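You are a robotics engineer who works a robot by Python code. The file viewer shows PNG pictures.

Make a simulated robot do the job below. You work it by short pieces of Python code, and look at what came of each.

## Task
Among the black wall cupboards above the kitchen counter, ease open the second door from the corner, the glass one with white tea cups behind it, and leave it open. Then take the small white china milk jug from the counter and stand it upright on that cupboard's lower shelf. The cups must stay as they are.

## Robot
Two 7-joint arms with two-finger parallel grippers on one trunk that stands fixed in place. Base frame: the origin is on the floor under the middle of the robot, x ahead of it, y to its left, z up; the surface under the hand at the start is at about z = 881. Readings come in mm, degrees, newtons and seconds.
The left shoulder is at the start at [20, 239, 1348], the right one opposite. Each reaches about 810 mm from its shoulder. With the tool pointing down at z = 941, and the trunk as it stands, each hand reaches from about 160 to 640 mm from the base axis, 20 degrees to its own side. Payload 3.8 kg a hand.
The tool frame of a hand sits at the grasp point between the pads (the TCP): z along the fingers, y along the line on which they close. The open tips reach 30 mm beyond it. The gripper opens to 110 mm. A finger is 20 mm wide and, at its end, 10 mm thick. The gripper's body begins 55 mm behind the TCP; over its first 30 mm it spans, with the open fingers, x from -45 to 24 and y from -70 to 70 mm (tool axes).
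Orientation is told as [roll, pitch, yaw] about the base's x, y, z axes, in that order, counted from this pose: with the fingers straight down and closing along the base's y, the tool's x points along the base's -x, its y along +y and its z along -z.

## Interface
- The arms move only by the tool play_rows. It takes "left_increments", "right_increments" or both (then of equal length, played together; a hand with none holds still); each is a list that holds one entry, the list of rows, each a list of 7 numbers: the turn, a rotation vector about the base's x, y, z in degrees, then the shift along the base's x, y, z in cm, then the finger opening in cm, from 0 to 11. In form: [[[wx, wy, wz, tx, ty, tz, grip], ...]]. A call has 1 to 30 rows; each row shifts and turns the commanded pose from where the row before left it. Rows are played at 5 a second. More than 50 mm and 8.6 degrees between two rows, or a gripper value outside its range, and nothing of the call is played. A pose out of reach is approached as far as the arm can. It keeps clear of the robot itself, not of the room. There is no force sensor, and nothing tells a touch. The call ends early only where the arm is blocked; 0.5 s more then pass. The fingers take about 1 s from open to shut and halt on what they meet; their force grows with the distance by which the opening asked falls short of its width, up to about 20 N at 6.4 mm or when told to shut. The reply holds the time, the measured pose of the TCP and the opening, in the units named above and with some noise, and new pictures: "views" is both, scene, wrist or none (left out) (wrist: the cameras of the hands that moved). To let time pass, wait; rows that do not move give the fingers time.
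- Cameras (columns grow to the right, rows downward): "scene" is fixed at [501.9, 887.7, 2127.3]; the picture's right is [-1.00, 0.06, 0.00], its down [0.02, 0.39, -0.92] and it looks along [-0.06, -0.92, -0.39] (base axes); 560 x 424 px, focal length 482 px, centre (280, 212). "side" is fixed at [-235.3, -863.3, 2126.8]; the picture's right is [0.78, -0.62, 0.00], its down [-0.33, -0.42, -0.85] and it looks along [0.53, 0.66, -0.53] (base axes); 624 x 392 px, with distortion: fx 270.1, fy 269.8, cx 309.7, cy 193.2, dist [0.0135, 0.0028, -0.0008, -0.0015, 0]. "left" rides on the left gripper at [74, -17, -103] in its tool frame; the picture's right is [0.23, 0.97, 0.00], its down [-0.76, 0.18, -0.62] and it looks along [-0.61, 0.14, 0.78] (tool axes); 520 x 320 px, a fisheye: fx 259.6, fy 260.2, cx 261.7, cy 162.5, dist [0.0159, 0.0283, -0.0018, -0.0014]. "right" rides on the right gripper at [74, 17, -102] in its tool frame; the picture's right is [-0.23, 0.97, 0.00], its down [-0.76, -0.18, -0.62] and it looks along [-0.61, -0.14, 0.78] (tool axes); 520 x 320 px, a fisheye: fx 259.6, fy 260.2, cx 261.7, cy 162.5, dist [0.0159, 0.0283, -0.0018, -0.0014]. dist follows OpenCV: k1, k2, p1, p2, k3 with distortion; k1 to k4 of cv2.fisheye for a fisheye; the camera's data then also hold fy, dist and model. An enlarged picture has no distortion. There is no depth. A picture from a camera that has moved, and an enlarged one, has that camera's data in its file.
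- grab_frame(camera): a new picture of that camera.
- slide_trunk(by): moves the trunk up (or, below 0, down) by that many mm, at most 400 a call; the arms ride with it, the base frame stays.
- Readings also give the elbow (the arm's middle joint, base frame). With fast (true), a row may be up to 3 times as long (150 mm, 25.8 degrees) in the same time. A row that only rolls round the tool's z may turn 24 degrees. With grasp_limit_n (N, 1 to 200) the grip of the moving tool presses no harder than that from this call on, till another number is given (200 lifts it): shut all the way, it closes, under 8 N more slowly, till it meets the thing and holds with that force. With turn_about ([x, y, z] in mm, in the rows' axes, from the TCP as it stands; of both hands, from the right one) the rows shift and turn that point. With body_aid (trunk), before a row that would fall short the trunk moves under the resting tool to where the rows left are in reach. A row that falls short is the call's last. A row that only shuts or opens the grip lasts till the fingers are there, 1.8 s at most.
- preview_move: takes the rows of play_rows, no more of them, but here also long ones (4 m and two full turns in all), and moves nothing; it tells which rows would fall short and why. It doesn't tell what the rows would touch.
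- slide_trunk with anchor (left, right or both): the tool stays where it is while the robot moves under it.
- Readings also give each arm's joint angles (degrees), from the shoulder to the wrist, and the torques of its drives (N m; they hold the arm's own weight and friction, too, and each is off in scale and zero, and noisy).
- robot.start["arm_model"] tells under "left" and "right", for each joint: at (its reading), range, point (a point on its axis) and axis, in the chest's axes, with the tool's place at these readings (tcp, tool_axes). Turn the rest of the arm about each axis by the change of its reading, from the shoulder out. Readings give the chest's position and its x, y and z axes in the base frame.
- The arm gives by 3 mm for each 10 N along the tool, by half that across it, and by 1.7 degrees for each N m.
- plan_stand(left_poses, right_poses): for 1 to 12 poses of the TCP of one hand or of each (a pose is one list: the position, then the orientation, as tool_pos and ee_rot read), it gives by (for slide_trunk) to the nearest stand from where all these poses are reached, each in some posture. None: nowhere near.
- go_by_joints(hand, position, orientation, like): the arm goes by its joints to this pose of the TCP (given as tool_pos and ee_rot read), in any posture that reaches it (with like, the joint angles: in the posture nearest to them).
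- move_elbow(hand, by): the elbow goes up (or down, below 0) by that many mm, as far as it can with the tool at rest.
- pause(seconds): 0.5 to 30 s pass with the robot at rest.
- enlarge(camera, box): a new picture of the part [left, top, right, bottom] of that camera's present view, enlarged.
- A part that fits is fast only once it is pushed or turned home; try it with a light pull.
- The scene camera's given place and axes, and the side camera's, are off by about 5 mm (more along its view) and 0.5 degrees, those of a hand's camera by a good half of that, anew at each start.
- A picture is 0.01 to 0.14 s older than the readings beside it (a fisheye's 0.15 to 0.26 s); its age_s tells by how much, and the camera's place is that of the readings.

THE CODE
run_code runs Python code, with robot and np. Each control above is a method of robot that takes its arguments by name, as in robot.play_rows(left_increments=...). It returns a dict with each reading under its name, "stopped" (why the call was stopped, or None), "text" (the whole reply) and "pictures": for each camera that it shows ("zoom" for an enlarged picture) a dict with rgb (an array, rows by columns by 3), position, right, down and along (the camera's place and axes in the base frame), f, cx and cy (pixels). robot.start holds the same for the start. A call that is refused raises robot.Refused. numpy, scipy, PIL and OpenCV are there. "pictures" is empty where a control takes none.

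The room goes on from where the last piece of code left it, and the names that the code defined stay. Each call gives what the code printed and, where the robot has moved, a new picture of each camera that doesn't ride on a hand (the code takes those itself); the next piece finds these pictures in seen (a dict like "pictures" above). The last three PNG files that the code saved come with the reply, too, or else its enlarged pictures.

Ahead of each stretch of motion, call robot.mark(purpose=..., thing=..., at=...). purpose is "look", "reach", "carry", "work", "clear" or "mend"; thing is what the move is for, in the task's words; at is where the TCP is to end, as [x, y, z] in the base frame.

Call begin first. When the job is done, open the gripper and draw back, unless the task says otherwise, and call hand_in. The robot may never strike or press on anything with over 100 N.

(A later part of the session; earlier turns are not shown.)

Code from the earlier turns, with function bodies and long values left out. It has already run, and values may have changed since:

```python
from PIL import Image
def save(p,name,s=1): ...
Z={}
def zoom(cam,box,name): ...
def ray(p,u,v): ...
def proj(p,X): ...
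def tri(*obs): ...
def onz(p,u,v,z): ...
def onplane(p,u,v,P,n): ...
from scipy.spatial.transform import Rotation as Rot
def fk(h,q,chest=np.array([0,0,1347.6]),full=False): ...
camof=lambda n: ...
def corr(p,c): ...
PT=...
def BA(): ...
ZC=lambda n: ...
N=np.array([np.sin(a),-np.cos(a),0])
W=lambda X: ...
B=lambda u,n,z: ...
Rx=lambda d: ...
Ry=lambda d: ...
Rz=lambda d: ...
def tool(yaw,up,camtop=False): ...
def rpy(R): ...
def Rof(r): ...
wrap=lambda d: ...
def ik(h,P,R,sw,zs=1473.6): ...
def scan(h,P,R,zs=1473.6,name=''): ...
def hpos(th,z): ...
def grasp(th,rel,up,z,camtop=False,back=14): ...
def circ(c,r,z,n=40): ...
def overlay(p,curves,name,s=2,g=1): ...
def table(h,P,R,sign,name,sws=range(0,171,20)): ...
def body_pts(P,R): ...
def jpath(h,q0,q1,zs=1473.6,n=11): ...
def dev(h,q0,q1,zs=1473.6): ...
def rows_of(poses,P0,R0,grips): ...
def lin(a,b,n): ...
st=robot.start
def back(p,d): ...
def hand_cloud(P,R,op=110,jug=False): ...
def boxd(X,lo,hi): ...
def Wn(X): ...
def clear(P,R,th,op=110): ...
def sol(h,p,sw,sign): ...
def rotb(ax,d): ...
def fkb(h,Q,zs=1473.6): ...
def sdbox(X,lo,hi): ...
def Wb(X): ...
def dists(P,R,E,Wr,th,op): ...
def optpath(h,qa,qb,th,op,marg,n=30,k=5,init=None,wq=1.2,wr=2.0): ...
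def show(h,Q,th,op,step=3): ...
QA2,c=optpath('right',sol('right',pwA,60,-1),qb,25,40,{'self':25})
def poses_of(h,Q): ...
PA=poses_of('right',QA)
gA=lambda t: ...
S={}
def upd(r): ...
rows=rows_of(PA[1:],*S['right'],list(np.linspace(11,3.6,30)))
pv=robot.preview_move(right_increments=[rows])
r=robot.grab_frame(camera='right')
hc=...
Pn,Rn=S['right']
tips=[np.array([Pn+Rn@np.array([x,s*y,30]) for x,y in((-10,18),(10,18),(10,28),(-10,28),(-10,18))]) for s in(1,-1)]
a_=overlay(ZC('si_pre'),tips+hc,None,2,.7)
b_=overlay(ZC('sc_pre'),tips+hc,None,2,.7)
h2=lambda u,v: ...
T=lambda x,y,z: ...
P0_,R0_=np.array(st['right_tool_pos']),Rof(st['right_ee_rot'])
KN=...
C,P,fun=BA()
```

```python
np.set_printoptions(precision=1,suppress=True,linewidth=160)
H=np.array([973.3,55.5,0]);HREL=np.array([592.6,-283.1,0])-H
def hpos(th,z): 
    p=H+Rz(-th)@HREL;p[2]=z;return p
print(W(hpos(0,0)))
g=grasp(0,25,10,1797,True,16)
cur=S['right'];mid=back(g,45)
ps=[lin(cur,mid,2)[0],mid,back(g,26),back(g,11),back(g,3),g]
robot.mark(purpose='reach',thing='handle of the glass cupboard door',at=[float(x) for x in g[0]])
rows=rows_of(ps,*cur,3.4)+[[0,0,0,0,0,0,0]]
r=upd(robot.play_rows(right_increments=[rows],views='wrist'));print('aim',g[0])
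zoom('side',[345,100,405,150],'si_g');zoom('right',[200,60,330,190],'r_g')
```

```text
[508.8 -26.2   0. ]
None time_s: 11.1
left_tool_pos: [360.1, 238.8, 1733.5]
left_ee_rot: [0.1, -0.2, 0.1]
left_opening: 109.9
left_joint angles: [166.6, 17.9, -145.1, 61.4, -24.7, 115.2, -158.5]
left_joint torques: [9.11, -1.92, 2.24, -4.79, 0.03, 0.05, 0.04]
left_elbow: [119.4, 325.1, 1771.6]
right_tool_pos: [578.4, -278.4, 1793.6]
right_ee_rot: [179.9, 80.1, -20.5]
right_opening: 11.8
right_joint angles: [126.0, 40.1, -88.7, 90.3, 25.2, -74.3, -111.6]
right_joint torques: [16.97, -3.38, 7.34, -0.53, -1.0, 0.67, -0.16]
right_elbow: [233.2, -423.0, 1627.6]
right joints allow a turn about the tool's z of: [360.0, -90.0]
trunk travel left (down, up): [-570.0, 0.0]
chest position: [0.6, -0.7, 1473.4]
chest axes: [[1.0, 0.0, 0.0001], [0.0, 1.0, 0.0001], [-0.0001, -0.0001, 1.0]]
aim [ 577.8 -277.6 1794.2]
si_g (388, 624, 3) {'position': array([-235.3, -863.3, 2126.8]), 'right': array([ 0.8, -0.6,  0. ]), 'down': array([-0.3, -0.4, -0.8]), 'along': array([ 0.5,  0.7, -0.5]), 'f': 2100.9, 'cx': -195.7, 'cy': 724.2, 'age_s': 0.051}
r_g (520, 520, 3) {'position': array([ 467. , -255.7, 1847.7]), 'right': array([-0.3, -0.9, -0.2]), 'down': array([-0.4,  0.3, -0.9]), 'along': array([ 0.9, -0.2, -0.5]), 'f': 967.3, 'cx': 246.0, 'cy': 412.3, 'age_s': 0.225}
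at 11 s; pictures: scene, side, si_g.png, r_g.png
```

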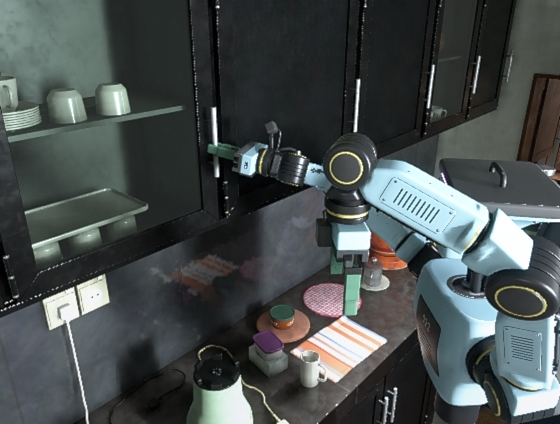

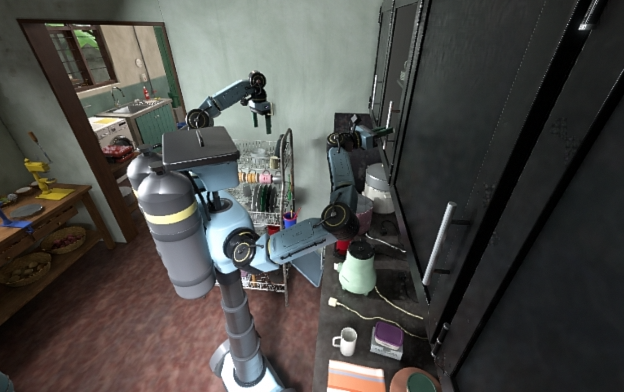

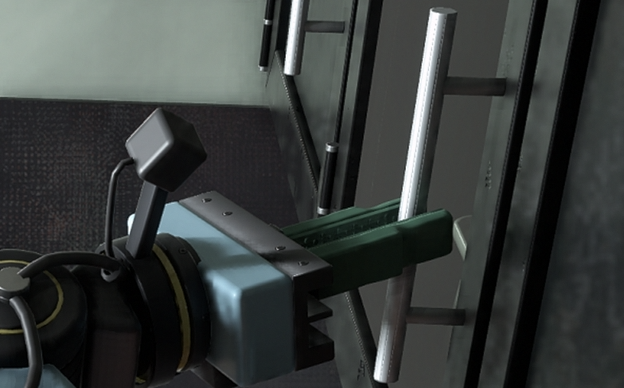

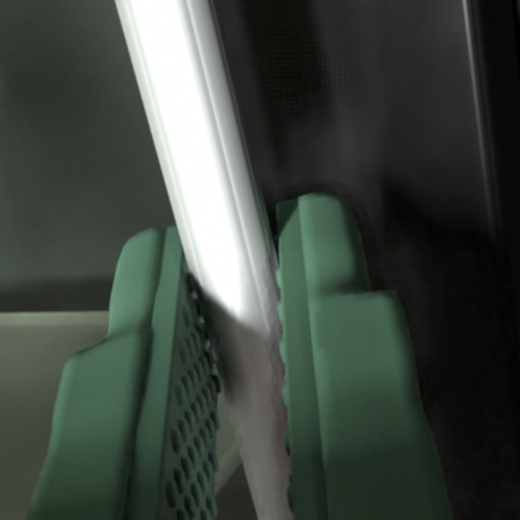

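```python
ease=lambda t:t*t*(3-2*t)
TH1=25
ths=[TH1*ease(t) for t in np.linspace(0,1,22)[1:]]
relR=lambda t:25+24*max(0,t-2)/(TH1-2)
ps=[grasp(t,relR(t),10,1797,True,16) for t in ths]
rows=rows_of(ps,*g,0)
pv=robot.preview_move(right_increments=[rows]);print(pv['text'])
if 'every row is in reach' in pv['text']:
    robot.mark(purpose='work',thing='glass cupboard door',at=[float(x) for x in ps[-1][0]])
    r=upd(robot.play_rows(right_increments=[rows],views='wrist'));print('aim',ps[-1][0],rpy(ps[-1][1]))
    zoom('right',[200,60,330,190],'r_g2');zoom('side',[300,90,400,160],'si_g2');zoom('scene',[0,120,280,330],'sc_o25')
```

```text
every row is in reach
None time_s: 15.5
left_tool_pos: [359.0, 238.8, 1732.0]
left_ee_rot: [0.1, -0.2, 0.1]
left_opening: 109.9
left_joint angles: [166.6, 17.9, -145.1, 61.3, -24.7, 115.2, -158.5]
left_joint torques: [9.15, -2.19, 2.3, -4.83, 0.08, 0.08, 0.05]
left_elbow: [119.4, 325.1, 1771.6]
right_tool_pos: [470.3, -85.3, 1792.9]
right_ee_rot: [179.1, 79.7, -22.7]
right_opening: 11.9
right_joint angles: [133.1, 16.9, -86.6, 96.9, 30.1, -104.6, -102.7]
right_joint torques: [15.45, 2.43, 6.23, -1.68, -0.72, 0.73, -0.19]
right_elbow: [252.8, -305.8, 1690.5]
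right joints allow a turn about the tool's z of: [340.0, -90.0]
trunk travel left (down, up): [-570.0, 0.0]
chest position: [0.3, -0.7, 1473.2]
chest axes: [[1.0, 0.0, 0.0003], [0.0, 1.0, 0.0001], [-0.0003, -0.0001, 1.0]]
aim [ 470.5  -84.7 1794.2] [180.   80.  -21.4]
r_g2 (520, 520, 3) {'position': array([ 358.4,  -59.8, 1846.3]), 'right': array([-0.3, -0.9, -0.2]), 'down': array([-0.4,  0.3, -0.9]), 'along': array([ 0.9, -0.2, -0.5]), 'f': 967.3, 'cx': 246.0, 'cy': 412.3, 'age_s': 0.249}
si_g2 (388, 624, 3) {'position': array([-235.3, -863.3, 2126.8]), 'right': array([ 0.8, -0.6,  0. ]), 'down': array([-0.3, -0.4, -0.8]), 'along': array([ 0.5,  0.7, -0.5]), 'f': 1501.7, 'cx': 87.8, 'cy': 572.8, 'age_s': 0.042}
sc_o25 (424, 560, 3) {'position': array([ 501.9,  887.7, 2127.3]), 'right': array([-1. ,  0.1,  0. ]), 'down': array([ 0. ,  0.4, -0.9]), 'along': array([-0.1, -0.9, -0.4]), 'f': 964.4, 'cx': 560.0, 'cy': 186.0, 'age_s': 0.041}
at 16 s; pictures: scene, side, r_g2.png, si_g2.png, sc_o25.png
```

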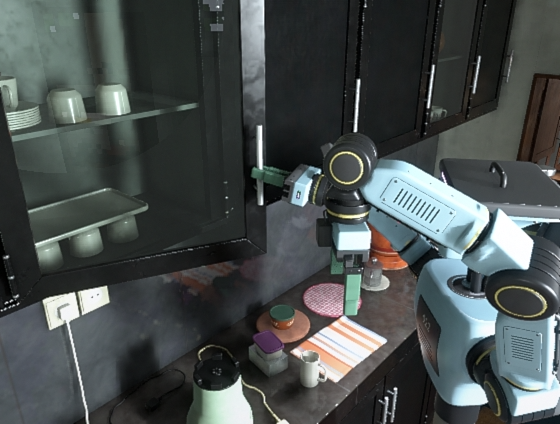

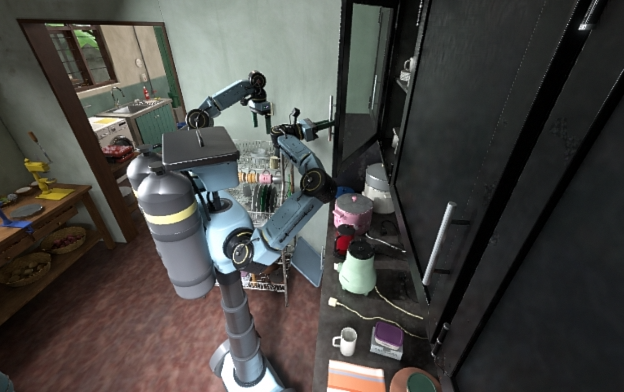

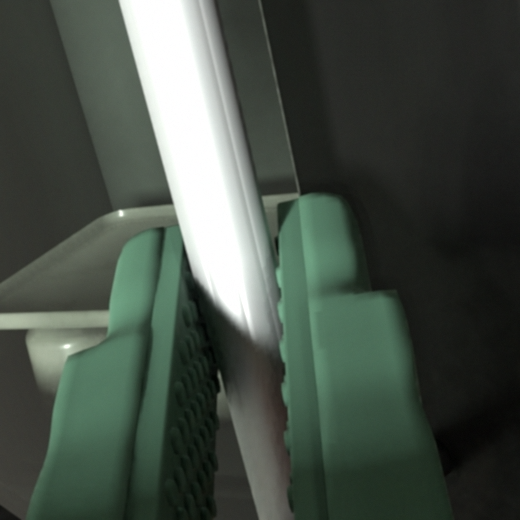

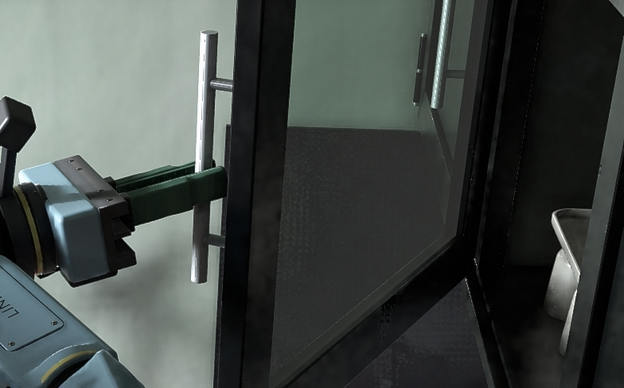

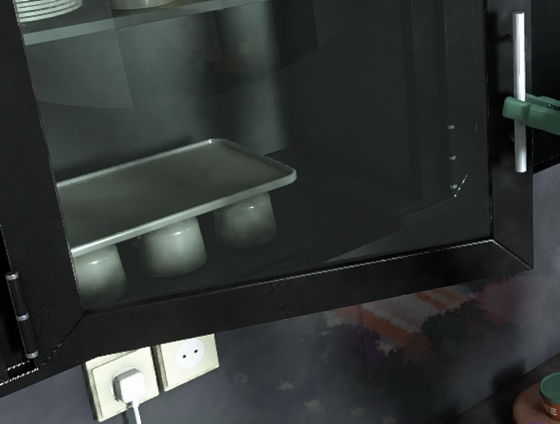

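```python
def bright(n,name,k=3.0,s=2,curves=()):
    p=dict(ZC(n));p['rgb']=(np.clip(p['rgb']/255*k,0,1)**0.8*255).astype('uint8');overlay(p,list(curves),name,s)
zoom('scene',[110,170,250,260],'sc_o25b');zoom('side',[365,105,425,175],'si_o25');zoom('right',[130,90,470,240],'r_o25')
print('handle top',tri((ZC('sc_o25'),518.5,14),(ZC('si_g2'),209,33)),'bot',tri((ZC('sc_o25'),520.5,170),(ZC('si_g2'),198,281)),hpos(25,0))
bright('sc_o25b','a.png',4);bright('si_o25','b.png',4);bright('r_o25','c.png',3)
```

```text
sc_o25b (424, 560, 3) {'position': array([ 501.9,  887.7, 2127.3]), 'right': array([-1. ,  0.1,  0. ]), 'down': array([ 0. ,  0.4, -0.9]), 'along': array([-0.1, -0.9, -0.4]), 'f': 1928.9, 'cx': 680.0, 'cy': 200.0, 'age_s': 0.041}
si_o25 (388, 624, 3) {'position': array([-235.3, -863.3, 2126.8]), 'right': array([ 0.8, -0.6,  0. ]), 'down': array([-0.3, -0.4, -0.8]), 'along': array([ 0.5,  0.7, -0.5]), 'f': 1499.9, 'cx': -161.4, 'cy': 489.0, 'age_s': 0.042}
r_o25 (520, 520, 3) {'position': array([ 358.4,  -59.8, 1846.3]), 'right': array([-0.3, -0.9, -0.2]), 'down': array([-0.4,  0.3, -0.9]), 'along': array([ 0.9, -0.2, -0.5]), 'f': 323.8, 'cx': 184.0, 'cy': 255.5, 'age_s': 0.249}
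handle top (array([ 484.4,  -91.7, 1897.3]), [0.2, 0.2]) bot (array([ 484.5,  -91.8, 1722.3]), [0.5, 0.5]) [485.2 -90.5   0. ]
at 16 s; pictures: a.png, b.png, c.png
```

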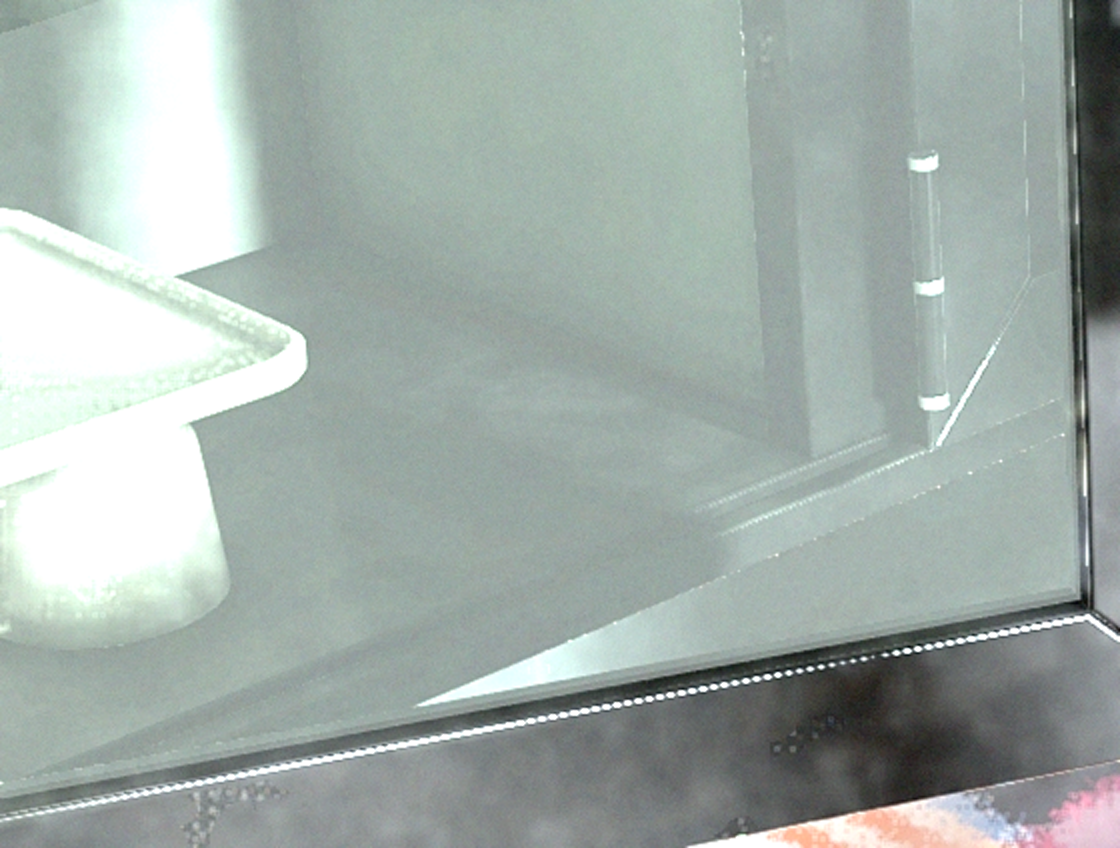

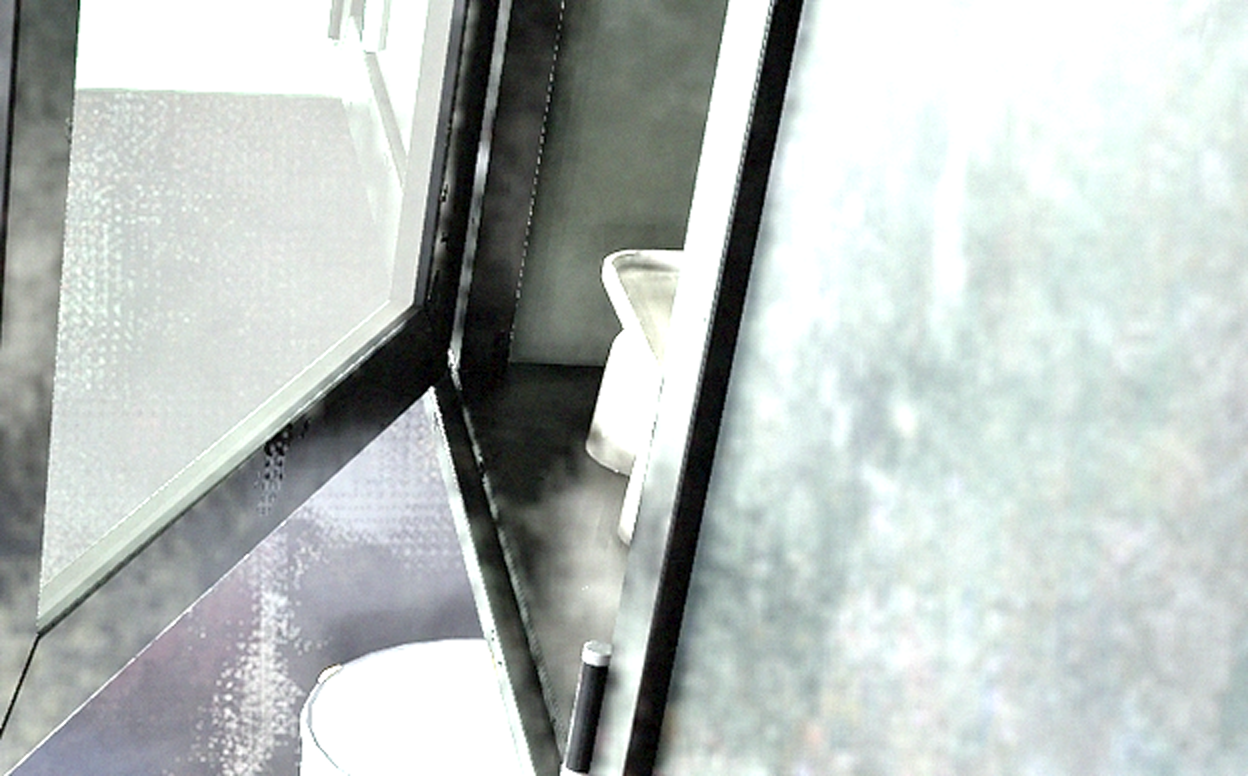

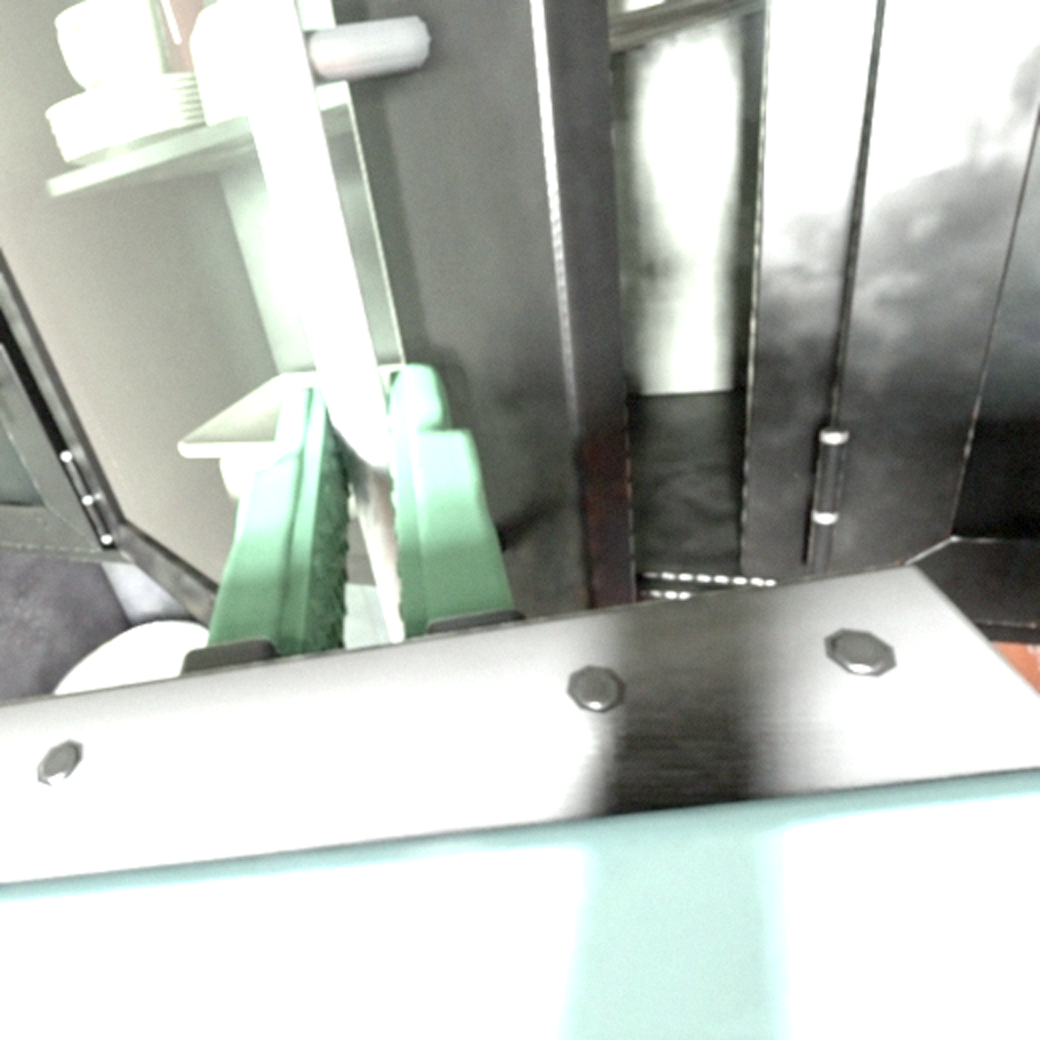

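```python
def edge_nz(obs):
    A=[];b=[]
    for n,u,v in obs:
        o,d=ray(ZC(n),*h2(u,v));ow=W(o);dn,dz=d@N,d[2];m=np.array([dz,-dn])/np.hypot(dn,dz)
        A.append(m);b.append(m@ow[1:])
    A=np.array(A);b=np.array(b);x=np.linalg.lstsq(A,b,rcond=None)[0];return x,A@x-b
print('shelf edge',edge_nz([('sc_o25b',697,515),('sc_o25b',885,437),('si_o25',452,365),('si_o25',540,680),('r_o25',645,577),('r_o25',775,582)]))
print('lower edge',edge_nz([('sc_o25b',720,534),('sc_o25b',925,450),('si_o25',435,392),('si_o25',545,760),('r_o25',645,594),('r_o25',690,596)]))
print('bottom edge',edge_nz([('sc_o25b',420,704),('sc_o25b',1060,435),('si_o25',422,400),('si_o25',528,770)]))
s=tri((ZC('sc_o25b'),*h2(810,456)),(ZC('r_o25'),*h2(742,575)));print('stile',W(s[0]),s[1])
zsh=1584
for nm,n,u,v in [('stile back','sc_o25b',765,430),('back corner','sc_o25b',305,238),('back','sc_o25b',180,274),('back r','r_o25',690,392),('cup right','sc_o25b',231,590),('cup front','sc_o25b',90,648),('left wall','si_o25',560,365),('cup1','si_o25',586,445)]:
    print(nm,W(onz(ZC(n),*h2(u,v),zsh)))
print('tray FR',W(onz(ZC('sc_o25b'),*h2(305,345),1653)),'BR',W(onz(ZC('sc_o25b'),*h2(15,210),1653)))
t=tri((ZC('sc_o25b'),*h2(295,340)),(ZC('r_in'),*h2(885,515)));print(W(t[0]),t[1])
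print('next hinge',W(tri((ZC('sc_o25b'),*h2(924,158)),(ZC('r_o25'),*h2(833,436)),(ZC('si_o25'),*h2(597,650)))[0]))
```

```text
shelf edge (array([  24.3, 1580. ]), array([-1.3, -0.2, -0.2, -0.1, -0.4,  2.2]))
lower edge (array([  17.7, 1571.9]), array([ 0.1,  0.5, -2.6,  2.8, -1. ,  0.1]))
bottom edge (array([  15.6, 1557.6]), array([-0.7,  0.7, -2.7,  2.7]))
stile [ 527.    28.8 1582. ] [0.8, 0.8]
stile back [ 527.4   52.6 1584. ]
back corner [ 527.7  333.7 1584. ]
back [ 472.9  336.  1584. ]
back r [ 483.3  337.2 1584. ]
cup right [ 330.2   80.4 1584. ]
cup front [ 277.8   77.3 1584. ]
left wall [   9.9   76.7 1584. ]
cup1 [ 117.1   75.3 1584. ]
tray FR [ 373.    90.3 1653. ] BR [ 376.   272.2 1653. ]
[ 373.2   94.5 1651.1] [2.5, 2.5]
next hinge [ 562.1    2.9 1686.8]
at 16 s; pictures: none, as the robot has not moved
```

```python
ZSH=1581
J=np.array([312.0,-451.5,881.])
TH0=24.9
relL=lambda t:22+(t-TH0)*46/(80-TH0)
UPL=18
for camtop,sign,sw in((True,-1,105),(False,1,110)):
    l0=grasp(TH0,relL(TH0),UPL,1797,camtop,16);lpre=back(l0,70)
    QL,c=optpath('left',S['leftq'],sol('left',lpre,sw,sign),25,80,{'self':40},n=20);print(camtop,c);show('left',QL,25,80,4)
    PL=poses_of('left',QL)
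    ps=PL[2::2]+[l0]+[grasp(t,relL(t),UPL,1797,camtop,16) for t in list(range(30,81,5))+[82,84]]
    print(robot.preview_move(left_increments=[rows_of(ps,*S['left'],5)])['text'])
    if camtop: keep=(l0,lpre,QL,PL)
for t in (25,40,55,70,80): 
    for sg in(1,-1): table('left',*grasp(t,relL(t),UPL,1797,True,16),sg,f'L {t} {sg}',(60,80,100))
```

```text
True 6617.901279646476
len 284 rot 161 {'door': 59, 'cup': 285, 'ctr': 808, 'mixer': 574, 'jug': 790, 'tea': 797, 'self': 100}
   [ 360.  239. 1733.] z [ 0. -0. -1.] q [ 167.   18. -145.   61.  -25.  115. -158.]
   [ 388.  177. 1730.] z [ 0.  -0.7 -0.7] q [ 151.   40. -115.   72.  -16.   90. -128.]
   [ 403.  122. 1737.] z [ 0.1 -0.9 -0.4] q [ 144.   46. -108.   84.   -6.   64. -113.]
   [ 415.   68. 1747.] z [ 0.2 -1.  -0. ] q [ 138.   47. -104.   96.    5.   35. -104.]
   [ 424.   18. 1759.] z [ 0.4 -0.9  0.2] q [128.  44. -93. 108.  15.   0. -97.]
   [ 431.  -30. 1770.] z [ 0.6 -0.7  0.3] q [119.  32. -77. 111.  24. -37. -92.]
left hand would fall short: row 9, 10, 11, 12, 24 (row 9: the arm would meet the other arm; short by 9.0 mm and 5.0 degrees; no clear posture reaches the last pose from here; it does with the tool turned by [-5.0, 8.0, 29.0] degrees about the base axes; with body_aid the robot looks for a place from which the rows are in reach)
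False 5517.137743227635
len 285 rot 118 {'door': 59, 'cup': 285, 'ctr': 777, 'mixer': 536, 'jug': 756, 'tea': 765, 'self': 55}
   [ 360.  239. 1733.] z [ 0. -0. -1.] q [ 167.   18. -145.   61.  -25.  115. -158.]
   [ 392.  179. 1733.] z [ 0.4 -0.4 -0.8] q [ 152.   38. -101.   79.  -48.   92. -139.]
   [ 406.  123. 1741.] z [ 0.7 -0.5 -0.6] q [ 144.   42.  -88.   95.  -69.   74. -127.]
   [ 417.   70. 1750.] z [ 0.8 -0.5 -0.3] q [ 140.   40.  -85.  106.  -93.   59. -114.]
   [ 424.   19. 1761.] z [ 0.8 -0.6  0. ] q [ 131.   38.  -82.  113. -123.   46. -101.]
   [ 431.  -30. 1770.] z [ 0.6 -0.7  0.3] q [ 123.   33.  -83.  111. -159.   35.  -85.]
left hand would fall short: row 8, 9, 10, 11, 12, 24 (row 8: the arm would meet the other arm; short by 20.0 mm and 8.0 degrees; no clear posture reaches the last pose from here; it does with the tool turned by [-5.0, 8.0, 29.0] degrees about the base axes; with body_aid the robot looks for a place from which the rows are in reach)
L 25 1 [ 475.  -79. 1792.]
    60 [  90.    3.  -38.   95. -149.   50.   36.] m 15 elbow [ 343.  239. 1497.]
    80 [ 100.   13.  -54.   95. -148.   42.   54.] m 16 elbow [ 331.  290. 1548.]
    100 [ 113.   20.  -71.   95. -153.   34.   76.] m 11 elbow [ 303.  322. 1607.]
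L 25 -1 [ 475.  -79. 1792.]
    60 [  90.    3.  -38.   95.   31.  -50. -144.] m 26 elbow [ 343.  239. 1497.]
    80 [ 100.   13.  -54.   95.   32.  -42. -126.] m 36 elbow [ 331.  290. 1548.]
    100 [ 113.   20.  -71.   95.   27.  -34. -104.] m 43 elbow [ 303.  322. 1607.]
L 40 1 [ 454.   53. 1792.]
    60 [  94.   32.  -42.  107. -126.   41.   40.] m 37 elbow [ 302.  392. 1514.]
    80 [ 109.   41.  -64.  107. -131.   27.   58.] m 33 elbow [ 262.  431. 1571.]
    80 [ -71.  139.  116.  107. -131.   27.   58.] m -5 elbow [ 262.  431. 1571.]
    100 [ 130.   45.  -91.  107. -153.   16.   94.] m 11 elbow [ 213.  444. 1634.]
    100 [ -50.  135.   89.  107. -153.   16.   94.] m 11 elbow [ 213.  444. 1634.]
L 40 -1 [ 454.   53. 1792.]
    60 [  94.   32.  -42.  107.   54.  -41. -140.] m 32 elbow [ 302.  392. 1514.]
    80 [ 109.   41.  -64.  107.   49.  -27. -122.] m 37 elbow [ 262.  431. 1571.]
    80 [ -71.  139.  116.  107.   49.  -27. -122.] m -5 elbow [ 262.  431. 1571.]
    100 [130.  45. -91. 107.  27. -16. -86.] m 37 elbow [ 213.  444. 1634.]
    100 [-50. 135.  89. 107.  27. -16. -86.] m 12 elbow [ 213.  444. 1634.]
L 55 1 [ 468.  185. 1792.]
    60 [108.  58. -64. 102. -69.  19.  -0.] m 42 elbow [ 201.  498. 1544.]
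    60 [-72. 122. 116. 102. -69.  19.  -0.] m -6 elbow [ 201.  498. 1544.]
    80 [ 136.   60. -102.  102.   -2.    9.  -56.] m 34 elbow [ 153.  503. 1605.]
    80 [-44. 120.  78. 102.  -2.   9. -56.] m 22 elbow [ 153.  503. 1605.]
    100 [ 160.   53. -135.  102.   67.   19. -115.] m 10 elbow [ 112.  482. 1666.]
    100 [ -20.  127.   45.  102.   67.   19. -115.] m 20 elbow [ 112.  482. 1666.]
L 55 -1 [ 468.  185. 1792.]
    60 [108.  58. -64. 102. 111. -19. 180.] m -8 elbow [ 201.  498. 1544.]
    60 [-72. 122. 116. 102. 111. -19. 180.] m -8 elbow [ 201.  498. 1544.]
    100 [ 160.   53. -135.  102. -113.  -19.   65.] m 10 elbow [ 112.  482. 1666.]
    100 [ -20.  127.   45.  102. -113.  -19.   65.] m 20 elbow [ 112.  482. 1666.]
L 70 1 [ 516.  310. 1792.]
    60 [119.  62. -84.  77.  -9.  37. -57.] m 51 elbow [ 174.  509. 1563.]
    60 [-61. 118.  96.  77.  -9.  37. -57.] m 5 elbow [ 174.  509. 1563.]
    80 [ 143.   59. -121.   77.   23.   39.  -78.] m 26 elbow [ 144.  503. 1614.]
    80 [-37. 121.  59.  77.  23.  39. -78.] m 26 elbow [ 144.  503. 1614.]
    100 [ 158.   51. -149.   77.   50.   46.  -93.] m -2 elbow [ 124.  479. 1664.]
    100 [-22. 129.  31.  77.  50.  46. -93.] m 18 elbow [ 124.  479. 1664.]
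L 70 -1 [ 516.  310. 1792.]
    60 [119.  62. -84.  77. 171. -37. 123.] m -7 elbow [ 174.  509. 1563.]
    60 [-61. 118.  96.  77. 171. -37. 123.] m -7 elbow [ 174.  509. 1563.]
    80 [ 143.   59. -121.   77. -157.  -39.  102.] m 7 elbow [ 144.  503. 1614.]
    80 [ -37.  121.   59.   77. -157.  -39.  102.] m 7 elbow [ 144.  503. 1614.]
    100 [ 158.   51. -149.   77. -130.  -46.   87.] m -2 elbow [ 124.  479. 1664.]
    100 [ -22.  129.   31.   77. -130.  -46.   87.] m 18 elbow [ 124.  479. 1664.]
L 80 1 [ 566.  384. 1792.]
    60 [119.  51. -87.  44.  -2.  60. -64.] m 42 elbow [ 218.  470. 1584.]
    60 [-61. 129.  93.  44.  -2.  60. -64.] m 5 elbow [ 218.  470. 1584.]
    80 [ 130.   49. -114.   44.   21.   62.  -73.] m 33 elbow [ 204.  466. 1612.]
    80 [-50. 131.  66.  44.  21.  62. -73.] m 16 elbow [ 204.  466. 1612.]
    100 [ 138.   45. -139.   44.   43.   66.  -80.] m 8 elbow [ 197.  454. 1638.]
    100 [-42. 135.  41.  44.  43.  66. -80.] m 12 elbow [ 197.  454. 1638.]
L 80 -1 [ 566.  384. 1792.]
    80 [ 130.   49. -114.   44. -159.  -62.  107.] m 5 elbow [ 204.  466. 1612.]
    80 [ -50.  131.   66.   44. -159.  -62.  107.] m 5 elbow [ 204.  466. 1612.]
    100 [ 138.   45. -139.   44. -137.  -66.  100.] m 8 elbow [ 197.  454. 1638.]
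    100 [ -42.  135.   41.   44. -137.  -66.  100.] m 12 elbow [ 197.  454. 1638.]
at 16 s; pictures: scene, side
```

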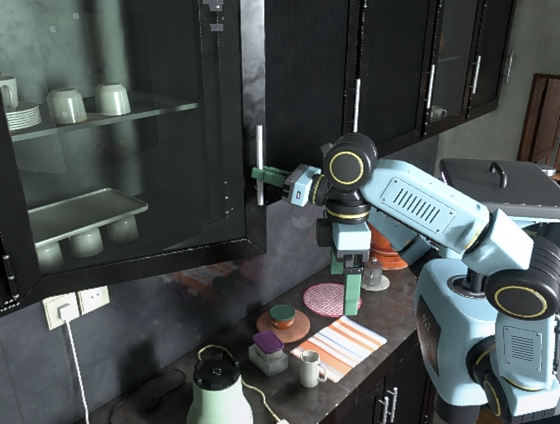

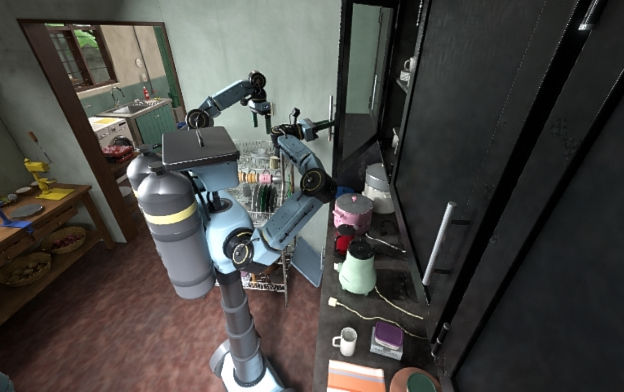

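```python
l0,lpre,QL,PL=keep
GH=82;JB=19
Rj=tool(-39.5,-6,True);jg=(J+[0,0,GH]-JB*Rj[:,2],Rj);jpre=(jg[0]-85*Rj[:,2]+[0,0,45],Rj)
gend=grasp(25,49,10,1797,True,16)
pwA=back(gend,36)
qa=sol('right',pwA,112,-1);qb=sol('right',jpre,40,-1)
QD,c=optpath('right',qa,qb,25,50,{'self':35,'door':50},n=60);show('right',QD,25,50,6)
def sample(h,Q,ts):
    P,R,_,_=fkb(h,Q)
    d=np.maximum(np.linalg.norm(np.diff(P,axis=0),axis=1)/50,np.degrees(Rot.from_matrix(R[1:]@R[:-1].transpose(0,2,1)).magnitude())/8.6)
    s=np.r_[0,np.cumsum(d)];print('row units',s[-1]);s/=s[-1]
    return np.array([[np.interp(t,s,Q[:,j]) for j in range(7)] for t in ts])
def prof(n,a=3,b=3,v0=0.3):
    v=np.ones(n)
    for i in range(a): v[i]=v0+(1-v0)*i/a
    for i in range(b): v[-1-i]=0.3+0.7*i/b
    return np.cumsum(v)/v.sum()
QDs=sample('right',QD,prof(26,3,3,0.45));QLs=sample('left',QL,prof(24,2,3))
Rp=[S['right'],back(gend,6),back(gend,19),pwA]+poses_of('right',QDs)
Lp=[S['left']]*6+poses_of('left',QLs)
gR=[2.7]*4+list(np.interp(range(26),[0,5,22,25],[2.7,2.7,10,10]));gL=[11]*6+list(np.linspace(11,3.4,24))
rR=rows_of(Rp,*S['right'],gR);rL=rows_of(Lp,*S['left'],gL)
for rr in(rR,rL): rr=np.array(rr);print(np.linalg.norm(rr[:,:3],axis=1).max(),np.linalg.norm(rr[:,3:6],axis=1).max())
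from scipy.spatial.distance import cdist
print([round(cdist(hand_cloud(*a_,40),hand_cloud(*b_,80)).min()) for a_,b_ in zip(Rp,Lp)])
print(robot.preview_move(left_increments=[rL],right_increments=[rR])['text'])
```

```text
len 1448 rot 173 {'door': -7, 'cup': 108, 'ctr': 99, 'mixer': 59, 'jug': 13, 'tea': 147, 'self': 35}
   [ 437.  -72. 1788.] z [ 0.9 -0.4  0.2] q [ 118.   11.  -66.  101.   12. -117. -119.]
   [ 542. -221. 1346.] z [ 0.8 -0.2 -0.6] q [  34.    9.  -18.  117.   -9.  -98. -115.]
   [ 535.  -87. 1272.] z [ 0.7 -0.2 -0.7] q [  33.   -4.  -32.  103.  -22. -100. -119.]
   [ 530.    8. 1337.] z [ 0.8 -0.2 -0.5] q [  46.   -8.  -49.   96.  -24. -103. -121.]
   [ 526.  -62. 1331.] z [ 0.8 -0.2 -0.5] q [  42.    3.  -46.  108.  -20. -102. -118.]
   [ 490. -173. 1308.] z [ 0.8 -0.3 -0.5] q [  31.   18.  -39.  125.  -19. -101. -112.]
   [ 441. -236. 1275.] z [ 0.8 -0.4 -0.4] q [  20.   27.  -39.  132.  -28. -103. -105.]
   [ 395. -268. 1226.] z [ 0.7 -0.6 -0.3] q [   9.   29.  -41.  131.  -44. -102.  -97.]
   [ 352. -299. 1167.] z [ 0.7 -0.7 -0.2] q [ -6.  29. -38. 125. -59. -94. -87.]
   [ 300. -345. 1096.] z [ 0.7 -0.7 -0.1] q [-23.  27. -28. 116. -72. -80. -74.]
   [ 232. -386. 1019.] z [ 0.8 -0.6 -0.1] q [-35.  26. -21. 101. -88. -67. -59.]
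row units 29.211579271088265
row units 18.66312497671777
10.352250107859254 6.314565545034729
7.569419715344108 1.5638093720215858
[142, 143, 142, 142, 149, 162, 190, 215, 237, 264, 294, 326, 355, 369, 330, 279, 227, 198, 212, 240, 275, 316, 355, 398, 454, 506, 562, 604, 635, 653]
right hand would fall short: row 25, 26, 27, 28, 29, 30 (row 25: joint 3, 6 at its end (1 is at the shoulder); short by 47.0 mm and 5.0 degrees; another posture of the arm reaches the last pose; with body_aid the robot looks for a place from which the rows are in reach)
at 16 s; pictures: scene, side
```

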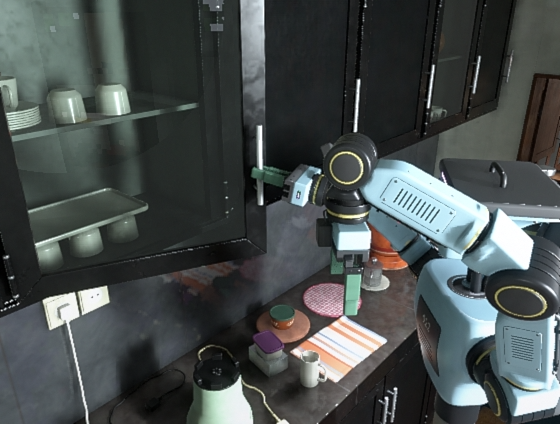

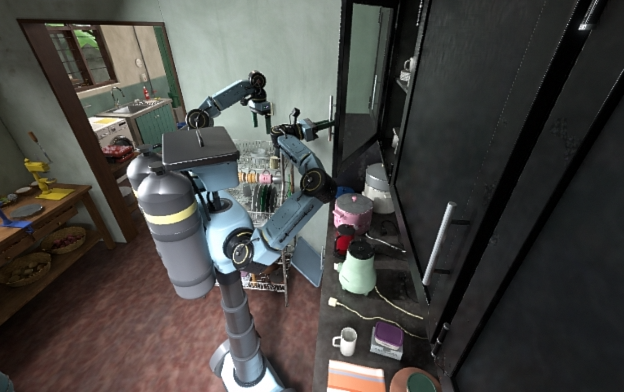

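```python
pwA=(back(gend,36)[0]+[0,0,-4],tool(-19,13,True))
qa=sol('right',pwA,112,-1);print(qa)
init=QA2[[3,8,15,22,27]].copy();init[0]=.5*(init[0]+qa)
QD,c=optpath('right',qa,qb,25,50,{'self':30,'door':50},n=40,init=init);show('right',QD,25,50,4)
QDs=sample('right',QD,prof(26,3,3,0.45))
Rp=[S['right'],back(gend,6),(back(gend,19)[0],tool(-20.5,11,True)),pwA]+poses_of('right',QDs)
rR=rows_of(Rp,*S['right'],gR)
for rr in(rR,rL): rr=np.array(rr);print(np.linalg.norm(rr[:,:3],axis=1).max(),np.linalg.norm(rr[:,3:6],axis=1).max())
print([round(cdist(hand_cloud(*a_,40),hand_cloud(*b_,80)).min()) for a_,b_ in zip(Rp,Lp)])
print([clear(*p,25,g*10)['door'] for p,g in zip(Rp,gR)])
print(robot.preview_move(left_increments=[rL],right_increments=[rR])['text'])
```

```text
[ 117.6   13.5  -67.4  104.5   11.  -114.3 -117.2]
len 885 rot 98 {'door': 17, 'cup': 235, 'ctr': 99, 'mixer': 105, 'jug': 13, 'tea': 151, 'self': 30}
   [ 437.  -72. 1784.] z [ 0.9 -0.3  0.2] q [ 118.   13.  -67.  104.   11. -114. -117.]
   [ 396.  -63. 1733.] z [ 0.8 -0.1  0.6] q [  90.   15.  -59.  127.  -25.  -99. -134.]
   [ 386.  -82. 1650.] z [ 0.8 -0.2  0.6] q [  65.    9.  -57.  132.  -55.  -93. -139.]
   [ 388. -112. 1558.] z [ 0.7 -0.4  0.5] q [  45.    7.  -57.  132.  -76.  -90. -135.]
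   [ 385. -154. 1477.] z [ 0.7 -0.5  0.5] q [  29.   12.  -54.  132.  -86.  -88. -126.]
   [ 379. -198. 1403.] z [ 0.7 -0.6  0.5] q [  15.   19.  -49.  131.  -91.  -86. -115.]
   [ 366. -243. 1327.] z [ 0.7 -0.6  0.4] q [   1.   24.  -42.  128.  -92.  -83. -104.]
   [ 344. -286. 1251.] z [ 0.7 -0.6  0.3] q [-12.  26. -34. 124. -92. -81. -93.]
   [ 313. -324. 1174.] z [ 0.8 -0.6  0.2] q [-24.  26. -27. 119. -91. -76. -82.]
   [ 275. -357. 1097.] z [ 0.8 -0.6  0. ] q [-32.  26. -22. 112. -89. -71. -71.]
   [ 232. -386. 1019.] z [ 0.8 -0.6 -0.1] q [-35.  26. -21. 101. -88. -67. -59.]
row units 19.423848193847626
7.081455673260485 4.136587186567899
7.569419715344108 1.5638093720215858
[142, 143, 146, 148, 149, 149, 151, 158, 152, 156, 170, 195, 226, 251, 267, 285, 309, 336, 364, 394, 426, 461, 493, 518, 544, 572, 601, 624, 642, 653]
[0, 0, 7, 19, 18, 20, 25, 36, 52, 58, 55, 55, 54, 51, 67, 98, 134, 171, 210, 251, 292, 323, 355, 389, 423, 458, 493, 521, 540, 551]
every row is in reach
at 16 s; pictures: scene, side
```

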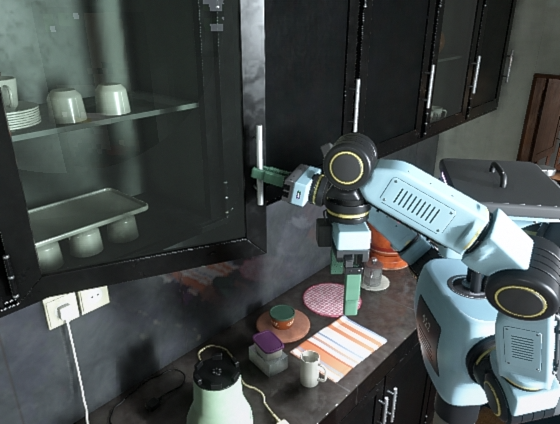

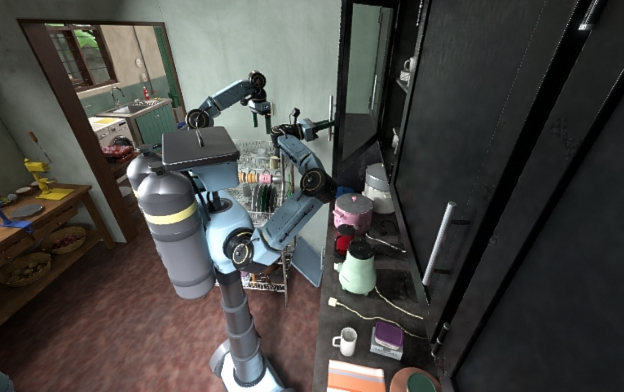

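```python
robot.mark(purpose='clear',thing='handle of the glass cupboard door',at=[float(x) for x in pwA[0]])
Rp0=[gend,back(gend,7),(back(gend,21)[0],tool(-20.5,11,True)),pwA]
rows=rows_of(Rp0,*gend,2.4)
r=upd(robot.play_rows(right_increments=[rows],views='wrist'))
zoom('side',[300,90,400,160],'si_g3');zoom('scene',[220,110,320,220],'sc_g3')
a_=overlay(ZC('si_g3'),[np.array([hpos(25,z) for z in (1723,1898)])],'a.png',1);overlay(ZC('sc_g3'),[np.array([hpos(25,z) for z in (1723,1898)])],'b.png',1)
```

```text
None time_s: 17.0
left_tool_pos: [361.7, 238.3, 1732.7]
left_ee_rot: [0.0, -0.2, 0.1]
left_opening: 109.9
left_joint angles: [166.6, 17.9, -145.1, 61.3, -24.7, 115.2, -158.5]
left_joint torques: [9.32, -1.92, 2.15, -4.73, 0.04, -0.02, 0.02]
left_elbow: [119.4, 325.1, 1771.6]
right_tool_pos: [437.2, -74.4, 1783.6]
right_ee_rot: [178.0, 76.8, -21.1]
right_opening: 23.6
right_joint angles: [133.8, 17.8, -85.6, 105.1, 29.5, -108.2, -100.2]
right_joint torques: [14.65, 2.88, 6.27, -1.77, -1.07, 0.44, -0.21]
right_elbow: [245.9, -308.7, 1695.5]
right joints allow a turn about the tool's z of: [340.0, -100.0]
trunk travel left (down, up): [-570.0, 0.0]
chest position: [0.8, -0.5, 1473.2]
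chest axes: [[1.0, 0.0, -0.0001], [0.0, 1.0, -0.0001], [0.0001, 0.0001, 1.0]]
si_g3 (388, 624, 3) {'position': array([-235.3, -863.3, 2126.8]), 'right': array([ 0.8, -0.6,  0. ]), 'down': array([-0.3, -0.4, -0.8]), 'along': array([ 0.5,  0.7, -0.5]), 'f': 1501.7, 'cx': 87.8, 'cy': 572.8, 'age_s': 0.041}
sc_g3 (424, 560, 3) {'position': array([ 501.9,  887.7, 2127.3]), 'right': array([-1. ,  0.1,  0. ]), 'down': array([ 0. ,  0.4, -0.9]), 'along': array([-0.1, -0.9, -0.4]), 'f': 1858.8, 'cx': 318.5, 'cy': 393.2, 'age_s': 0.04}
at 17 s; pictures: scene, side, sc_g3.png, a.png, b.png
```

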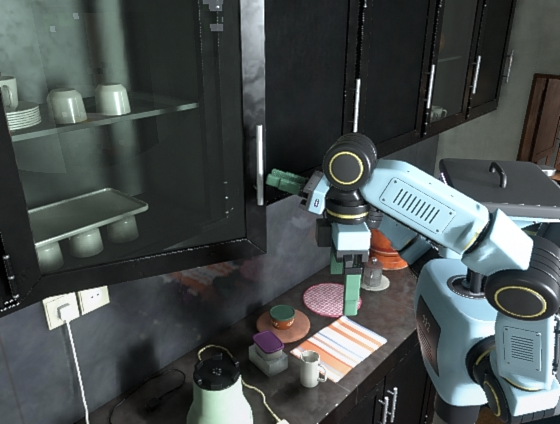

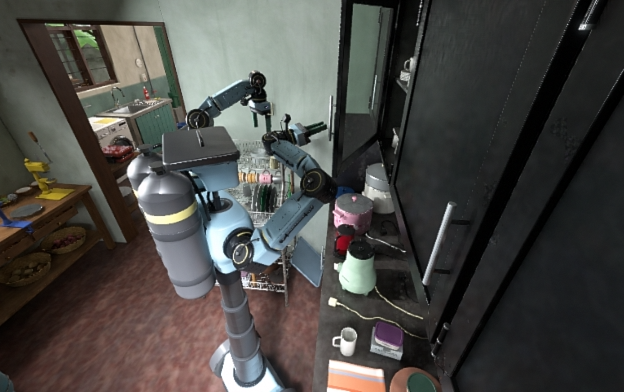

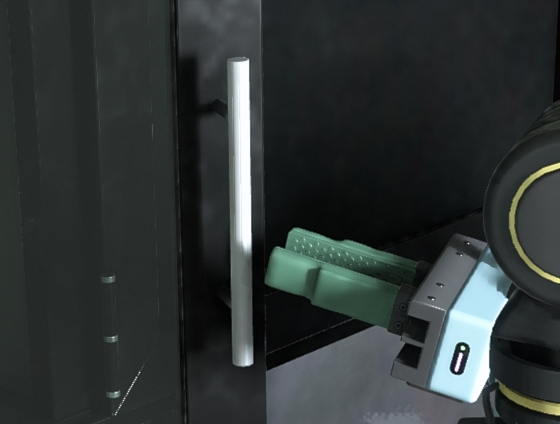

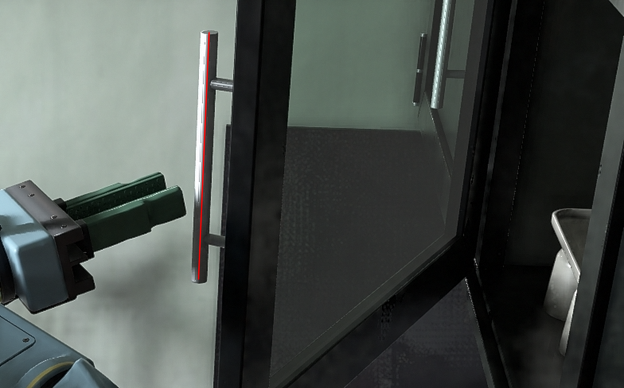

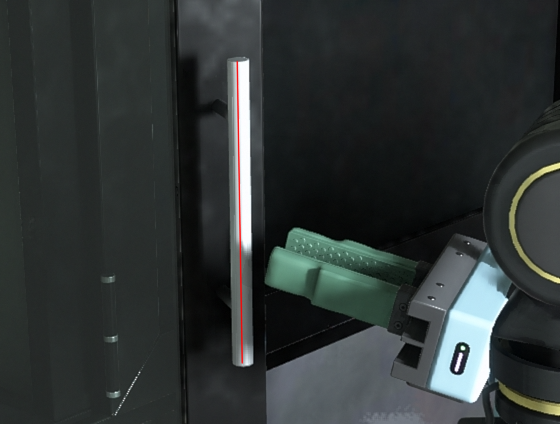

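```python
Lcmd=(np.array([360.3,238.9,1733.1]),Rof([0.1,-0.2,0.1]))
QDs=sample('right',QD,prof(26,3,3,0.4));QLs=sample('left',QL,prof(24,2,3))
Rp=poses_of('right',QDs);Lp=[Lcmd]*2+poses_of('left',QLs)
gR=[2.4]*6+list(np.linspace(2.8,10,17))+[10]*3;gL=[11]*2+list(np.linspace(11,3.4,24))
rR=rows_of(Rp,*pwA,gR);rL=rows_of(Lp,*Lcmd,gL)
pv=robot.preview_move(left_increments=[rL],right_increments=[rR]);print(pv['text'])
if 'every row is in reach' in pv['text']:
    robot.mark(purpose='reach',thing='handle of the glass cupboard door (left hand), milk jug (right hand)',at=[float(x) for x in l0[0]])
    r=upd(robot.play_rows(left_increments=[rL],right_increments=[rR],views='wrist'))
    Rcmd=Rp[-1];Lcmd=Lp[-1]
    print('aim L',Lcmd[0],rpy(Lcmd[1]),'R',Rcmd[0],rpy(Rcmd[1]))
    Z['l_pre']=robot.grab_frame(camera='left')['pictures']['left'];Z['r_jpre']=robot.grab_frame(camera='right')['pictures']['right']
    zoom('side',[290,90,370,150],'si_l');zoom('scene',[220,110,320,220],'sc_l')
    Pn,Rn=S['left'];tips=[np.array([Pn+Rn@np.array([x,s*y,30]) for x,y in((-10,17),(10,17),(10,27),(-10,27),(-10,17))]) for s in(1,-1)]
    hb=[np.array([hpos(25,z) for z in np.linspace(1723,1898,9)])]
    overlay(ZC('l_pre'),hb+tips,'a.png',2,.7);overlay(ZC('r_jpre'),[circ(J,34,992),circ(J,34,886)],'b.png',2,.7)
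    a_=overlay(ZC('si_l'),tips+hb,None,2,.7);b_=overlay(ZC('sc_l'),tips+hb,None,2,.7)
    Image.fromarray(np.vstack([a_[:,:1120],b_])).save('c.png')
```

```text
row units 19.423848193847626
row units 18.66312497671777
every row is in reach
None time_s: 23.2
left_tool_pos: [430.8, -31.0, 1769.1]
left_ee_rot: [-179.4, 71.9, -47.5]
left_opening: 33.3
left_joint angles: [114.0, 30.8, -72.0, 111.3, 26.1, -38.8, -97.9]
left_joint torques: [13.64, 0.21, 5.86, -3.22, -0.63, 0.2, 0.01]
left_elbow: [283.2, 380.5, 1600.2]
right_tool_pos: [229.3, -389.1, 1017.8]
right_ee_rot: [0.6, 84.3, 141.4]
right_opening: 99.9
right_joint angles: [-17.9, 45.9, -53.5, 100.6, -69.3, -92.6, -52.8]
right_joint torques: [1.3, 9.33, 2.46, 5.2, -0.88, -0.55, -0.09]
right_elbow: [-37.1, -453.2, 1235.1]
left joints allow a turn about the tool's z of: [170.0, -350.0]
right joints allow a turn about the tool's z of: [230.0, -120.0]
trunk travel left (down, up): [-570.0, 0.0]
chest position: [0.0, -0.6, 1472.8]
chest axes: [[1.0, 0.0, 0.0], [0.0, 1.0, 0.0002], [0.0, -0.0002, 1.0]]
aim L [ 431.   -30.3 1770.4] [180.   72.  -48.3] R [ 232.2 -385.7 1018.9] [  0.   84.  140.5]
si_l (388, 624, 3) {'position': array([-235.3, -863.3, 2126.8]), 'right': array([ 0.8, -0.6,  0. ]), 'down': array([-0.3, -0.4, -0.8]), 'along': array([ 0.5,  0.7, -0.5]), 'f': 1752.6, 'cx': 180.3, 'cy': 668.5, 'age_s': 0.051}
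sc_l (424, 560, 3) {'position': array([ 501.9,  887.7, 2127.3]), 'right': array([-1. ,  0.1,  0. ]), 'down': array([ 0. ,  0.4, -0.9]), 'along': array([-0.1, -0.9, -0.4]), 'f': 1858.8, 'cx': 318.5, 'cy': 393.2, 'age_s': 0.05}
at 23 s; pictures: scene, side, a.png, b.png, c.png
```

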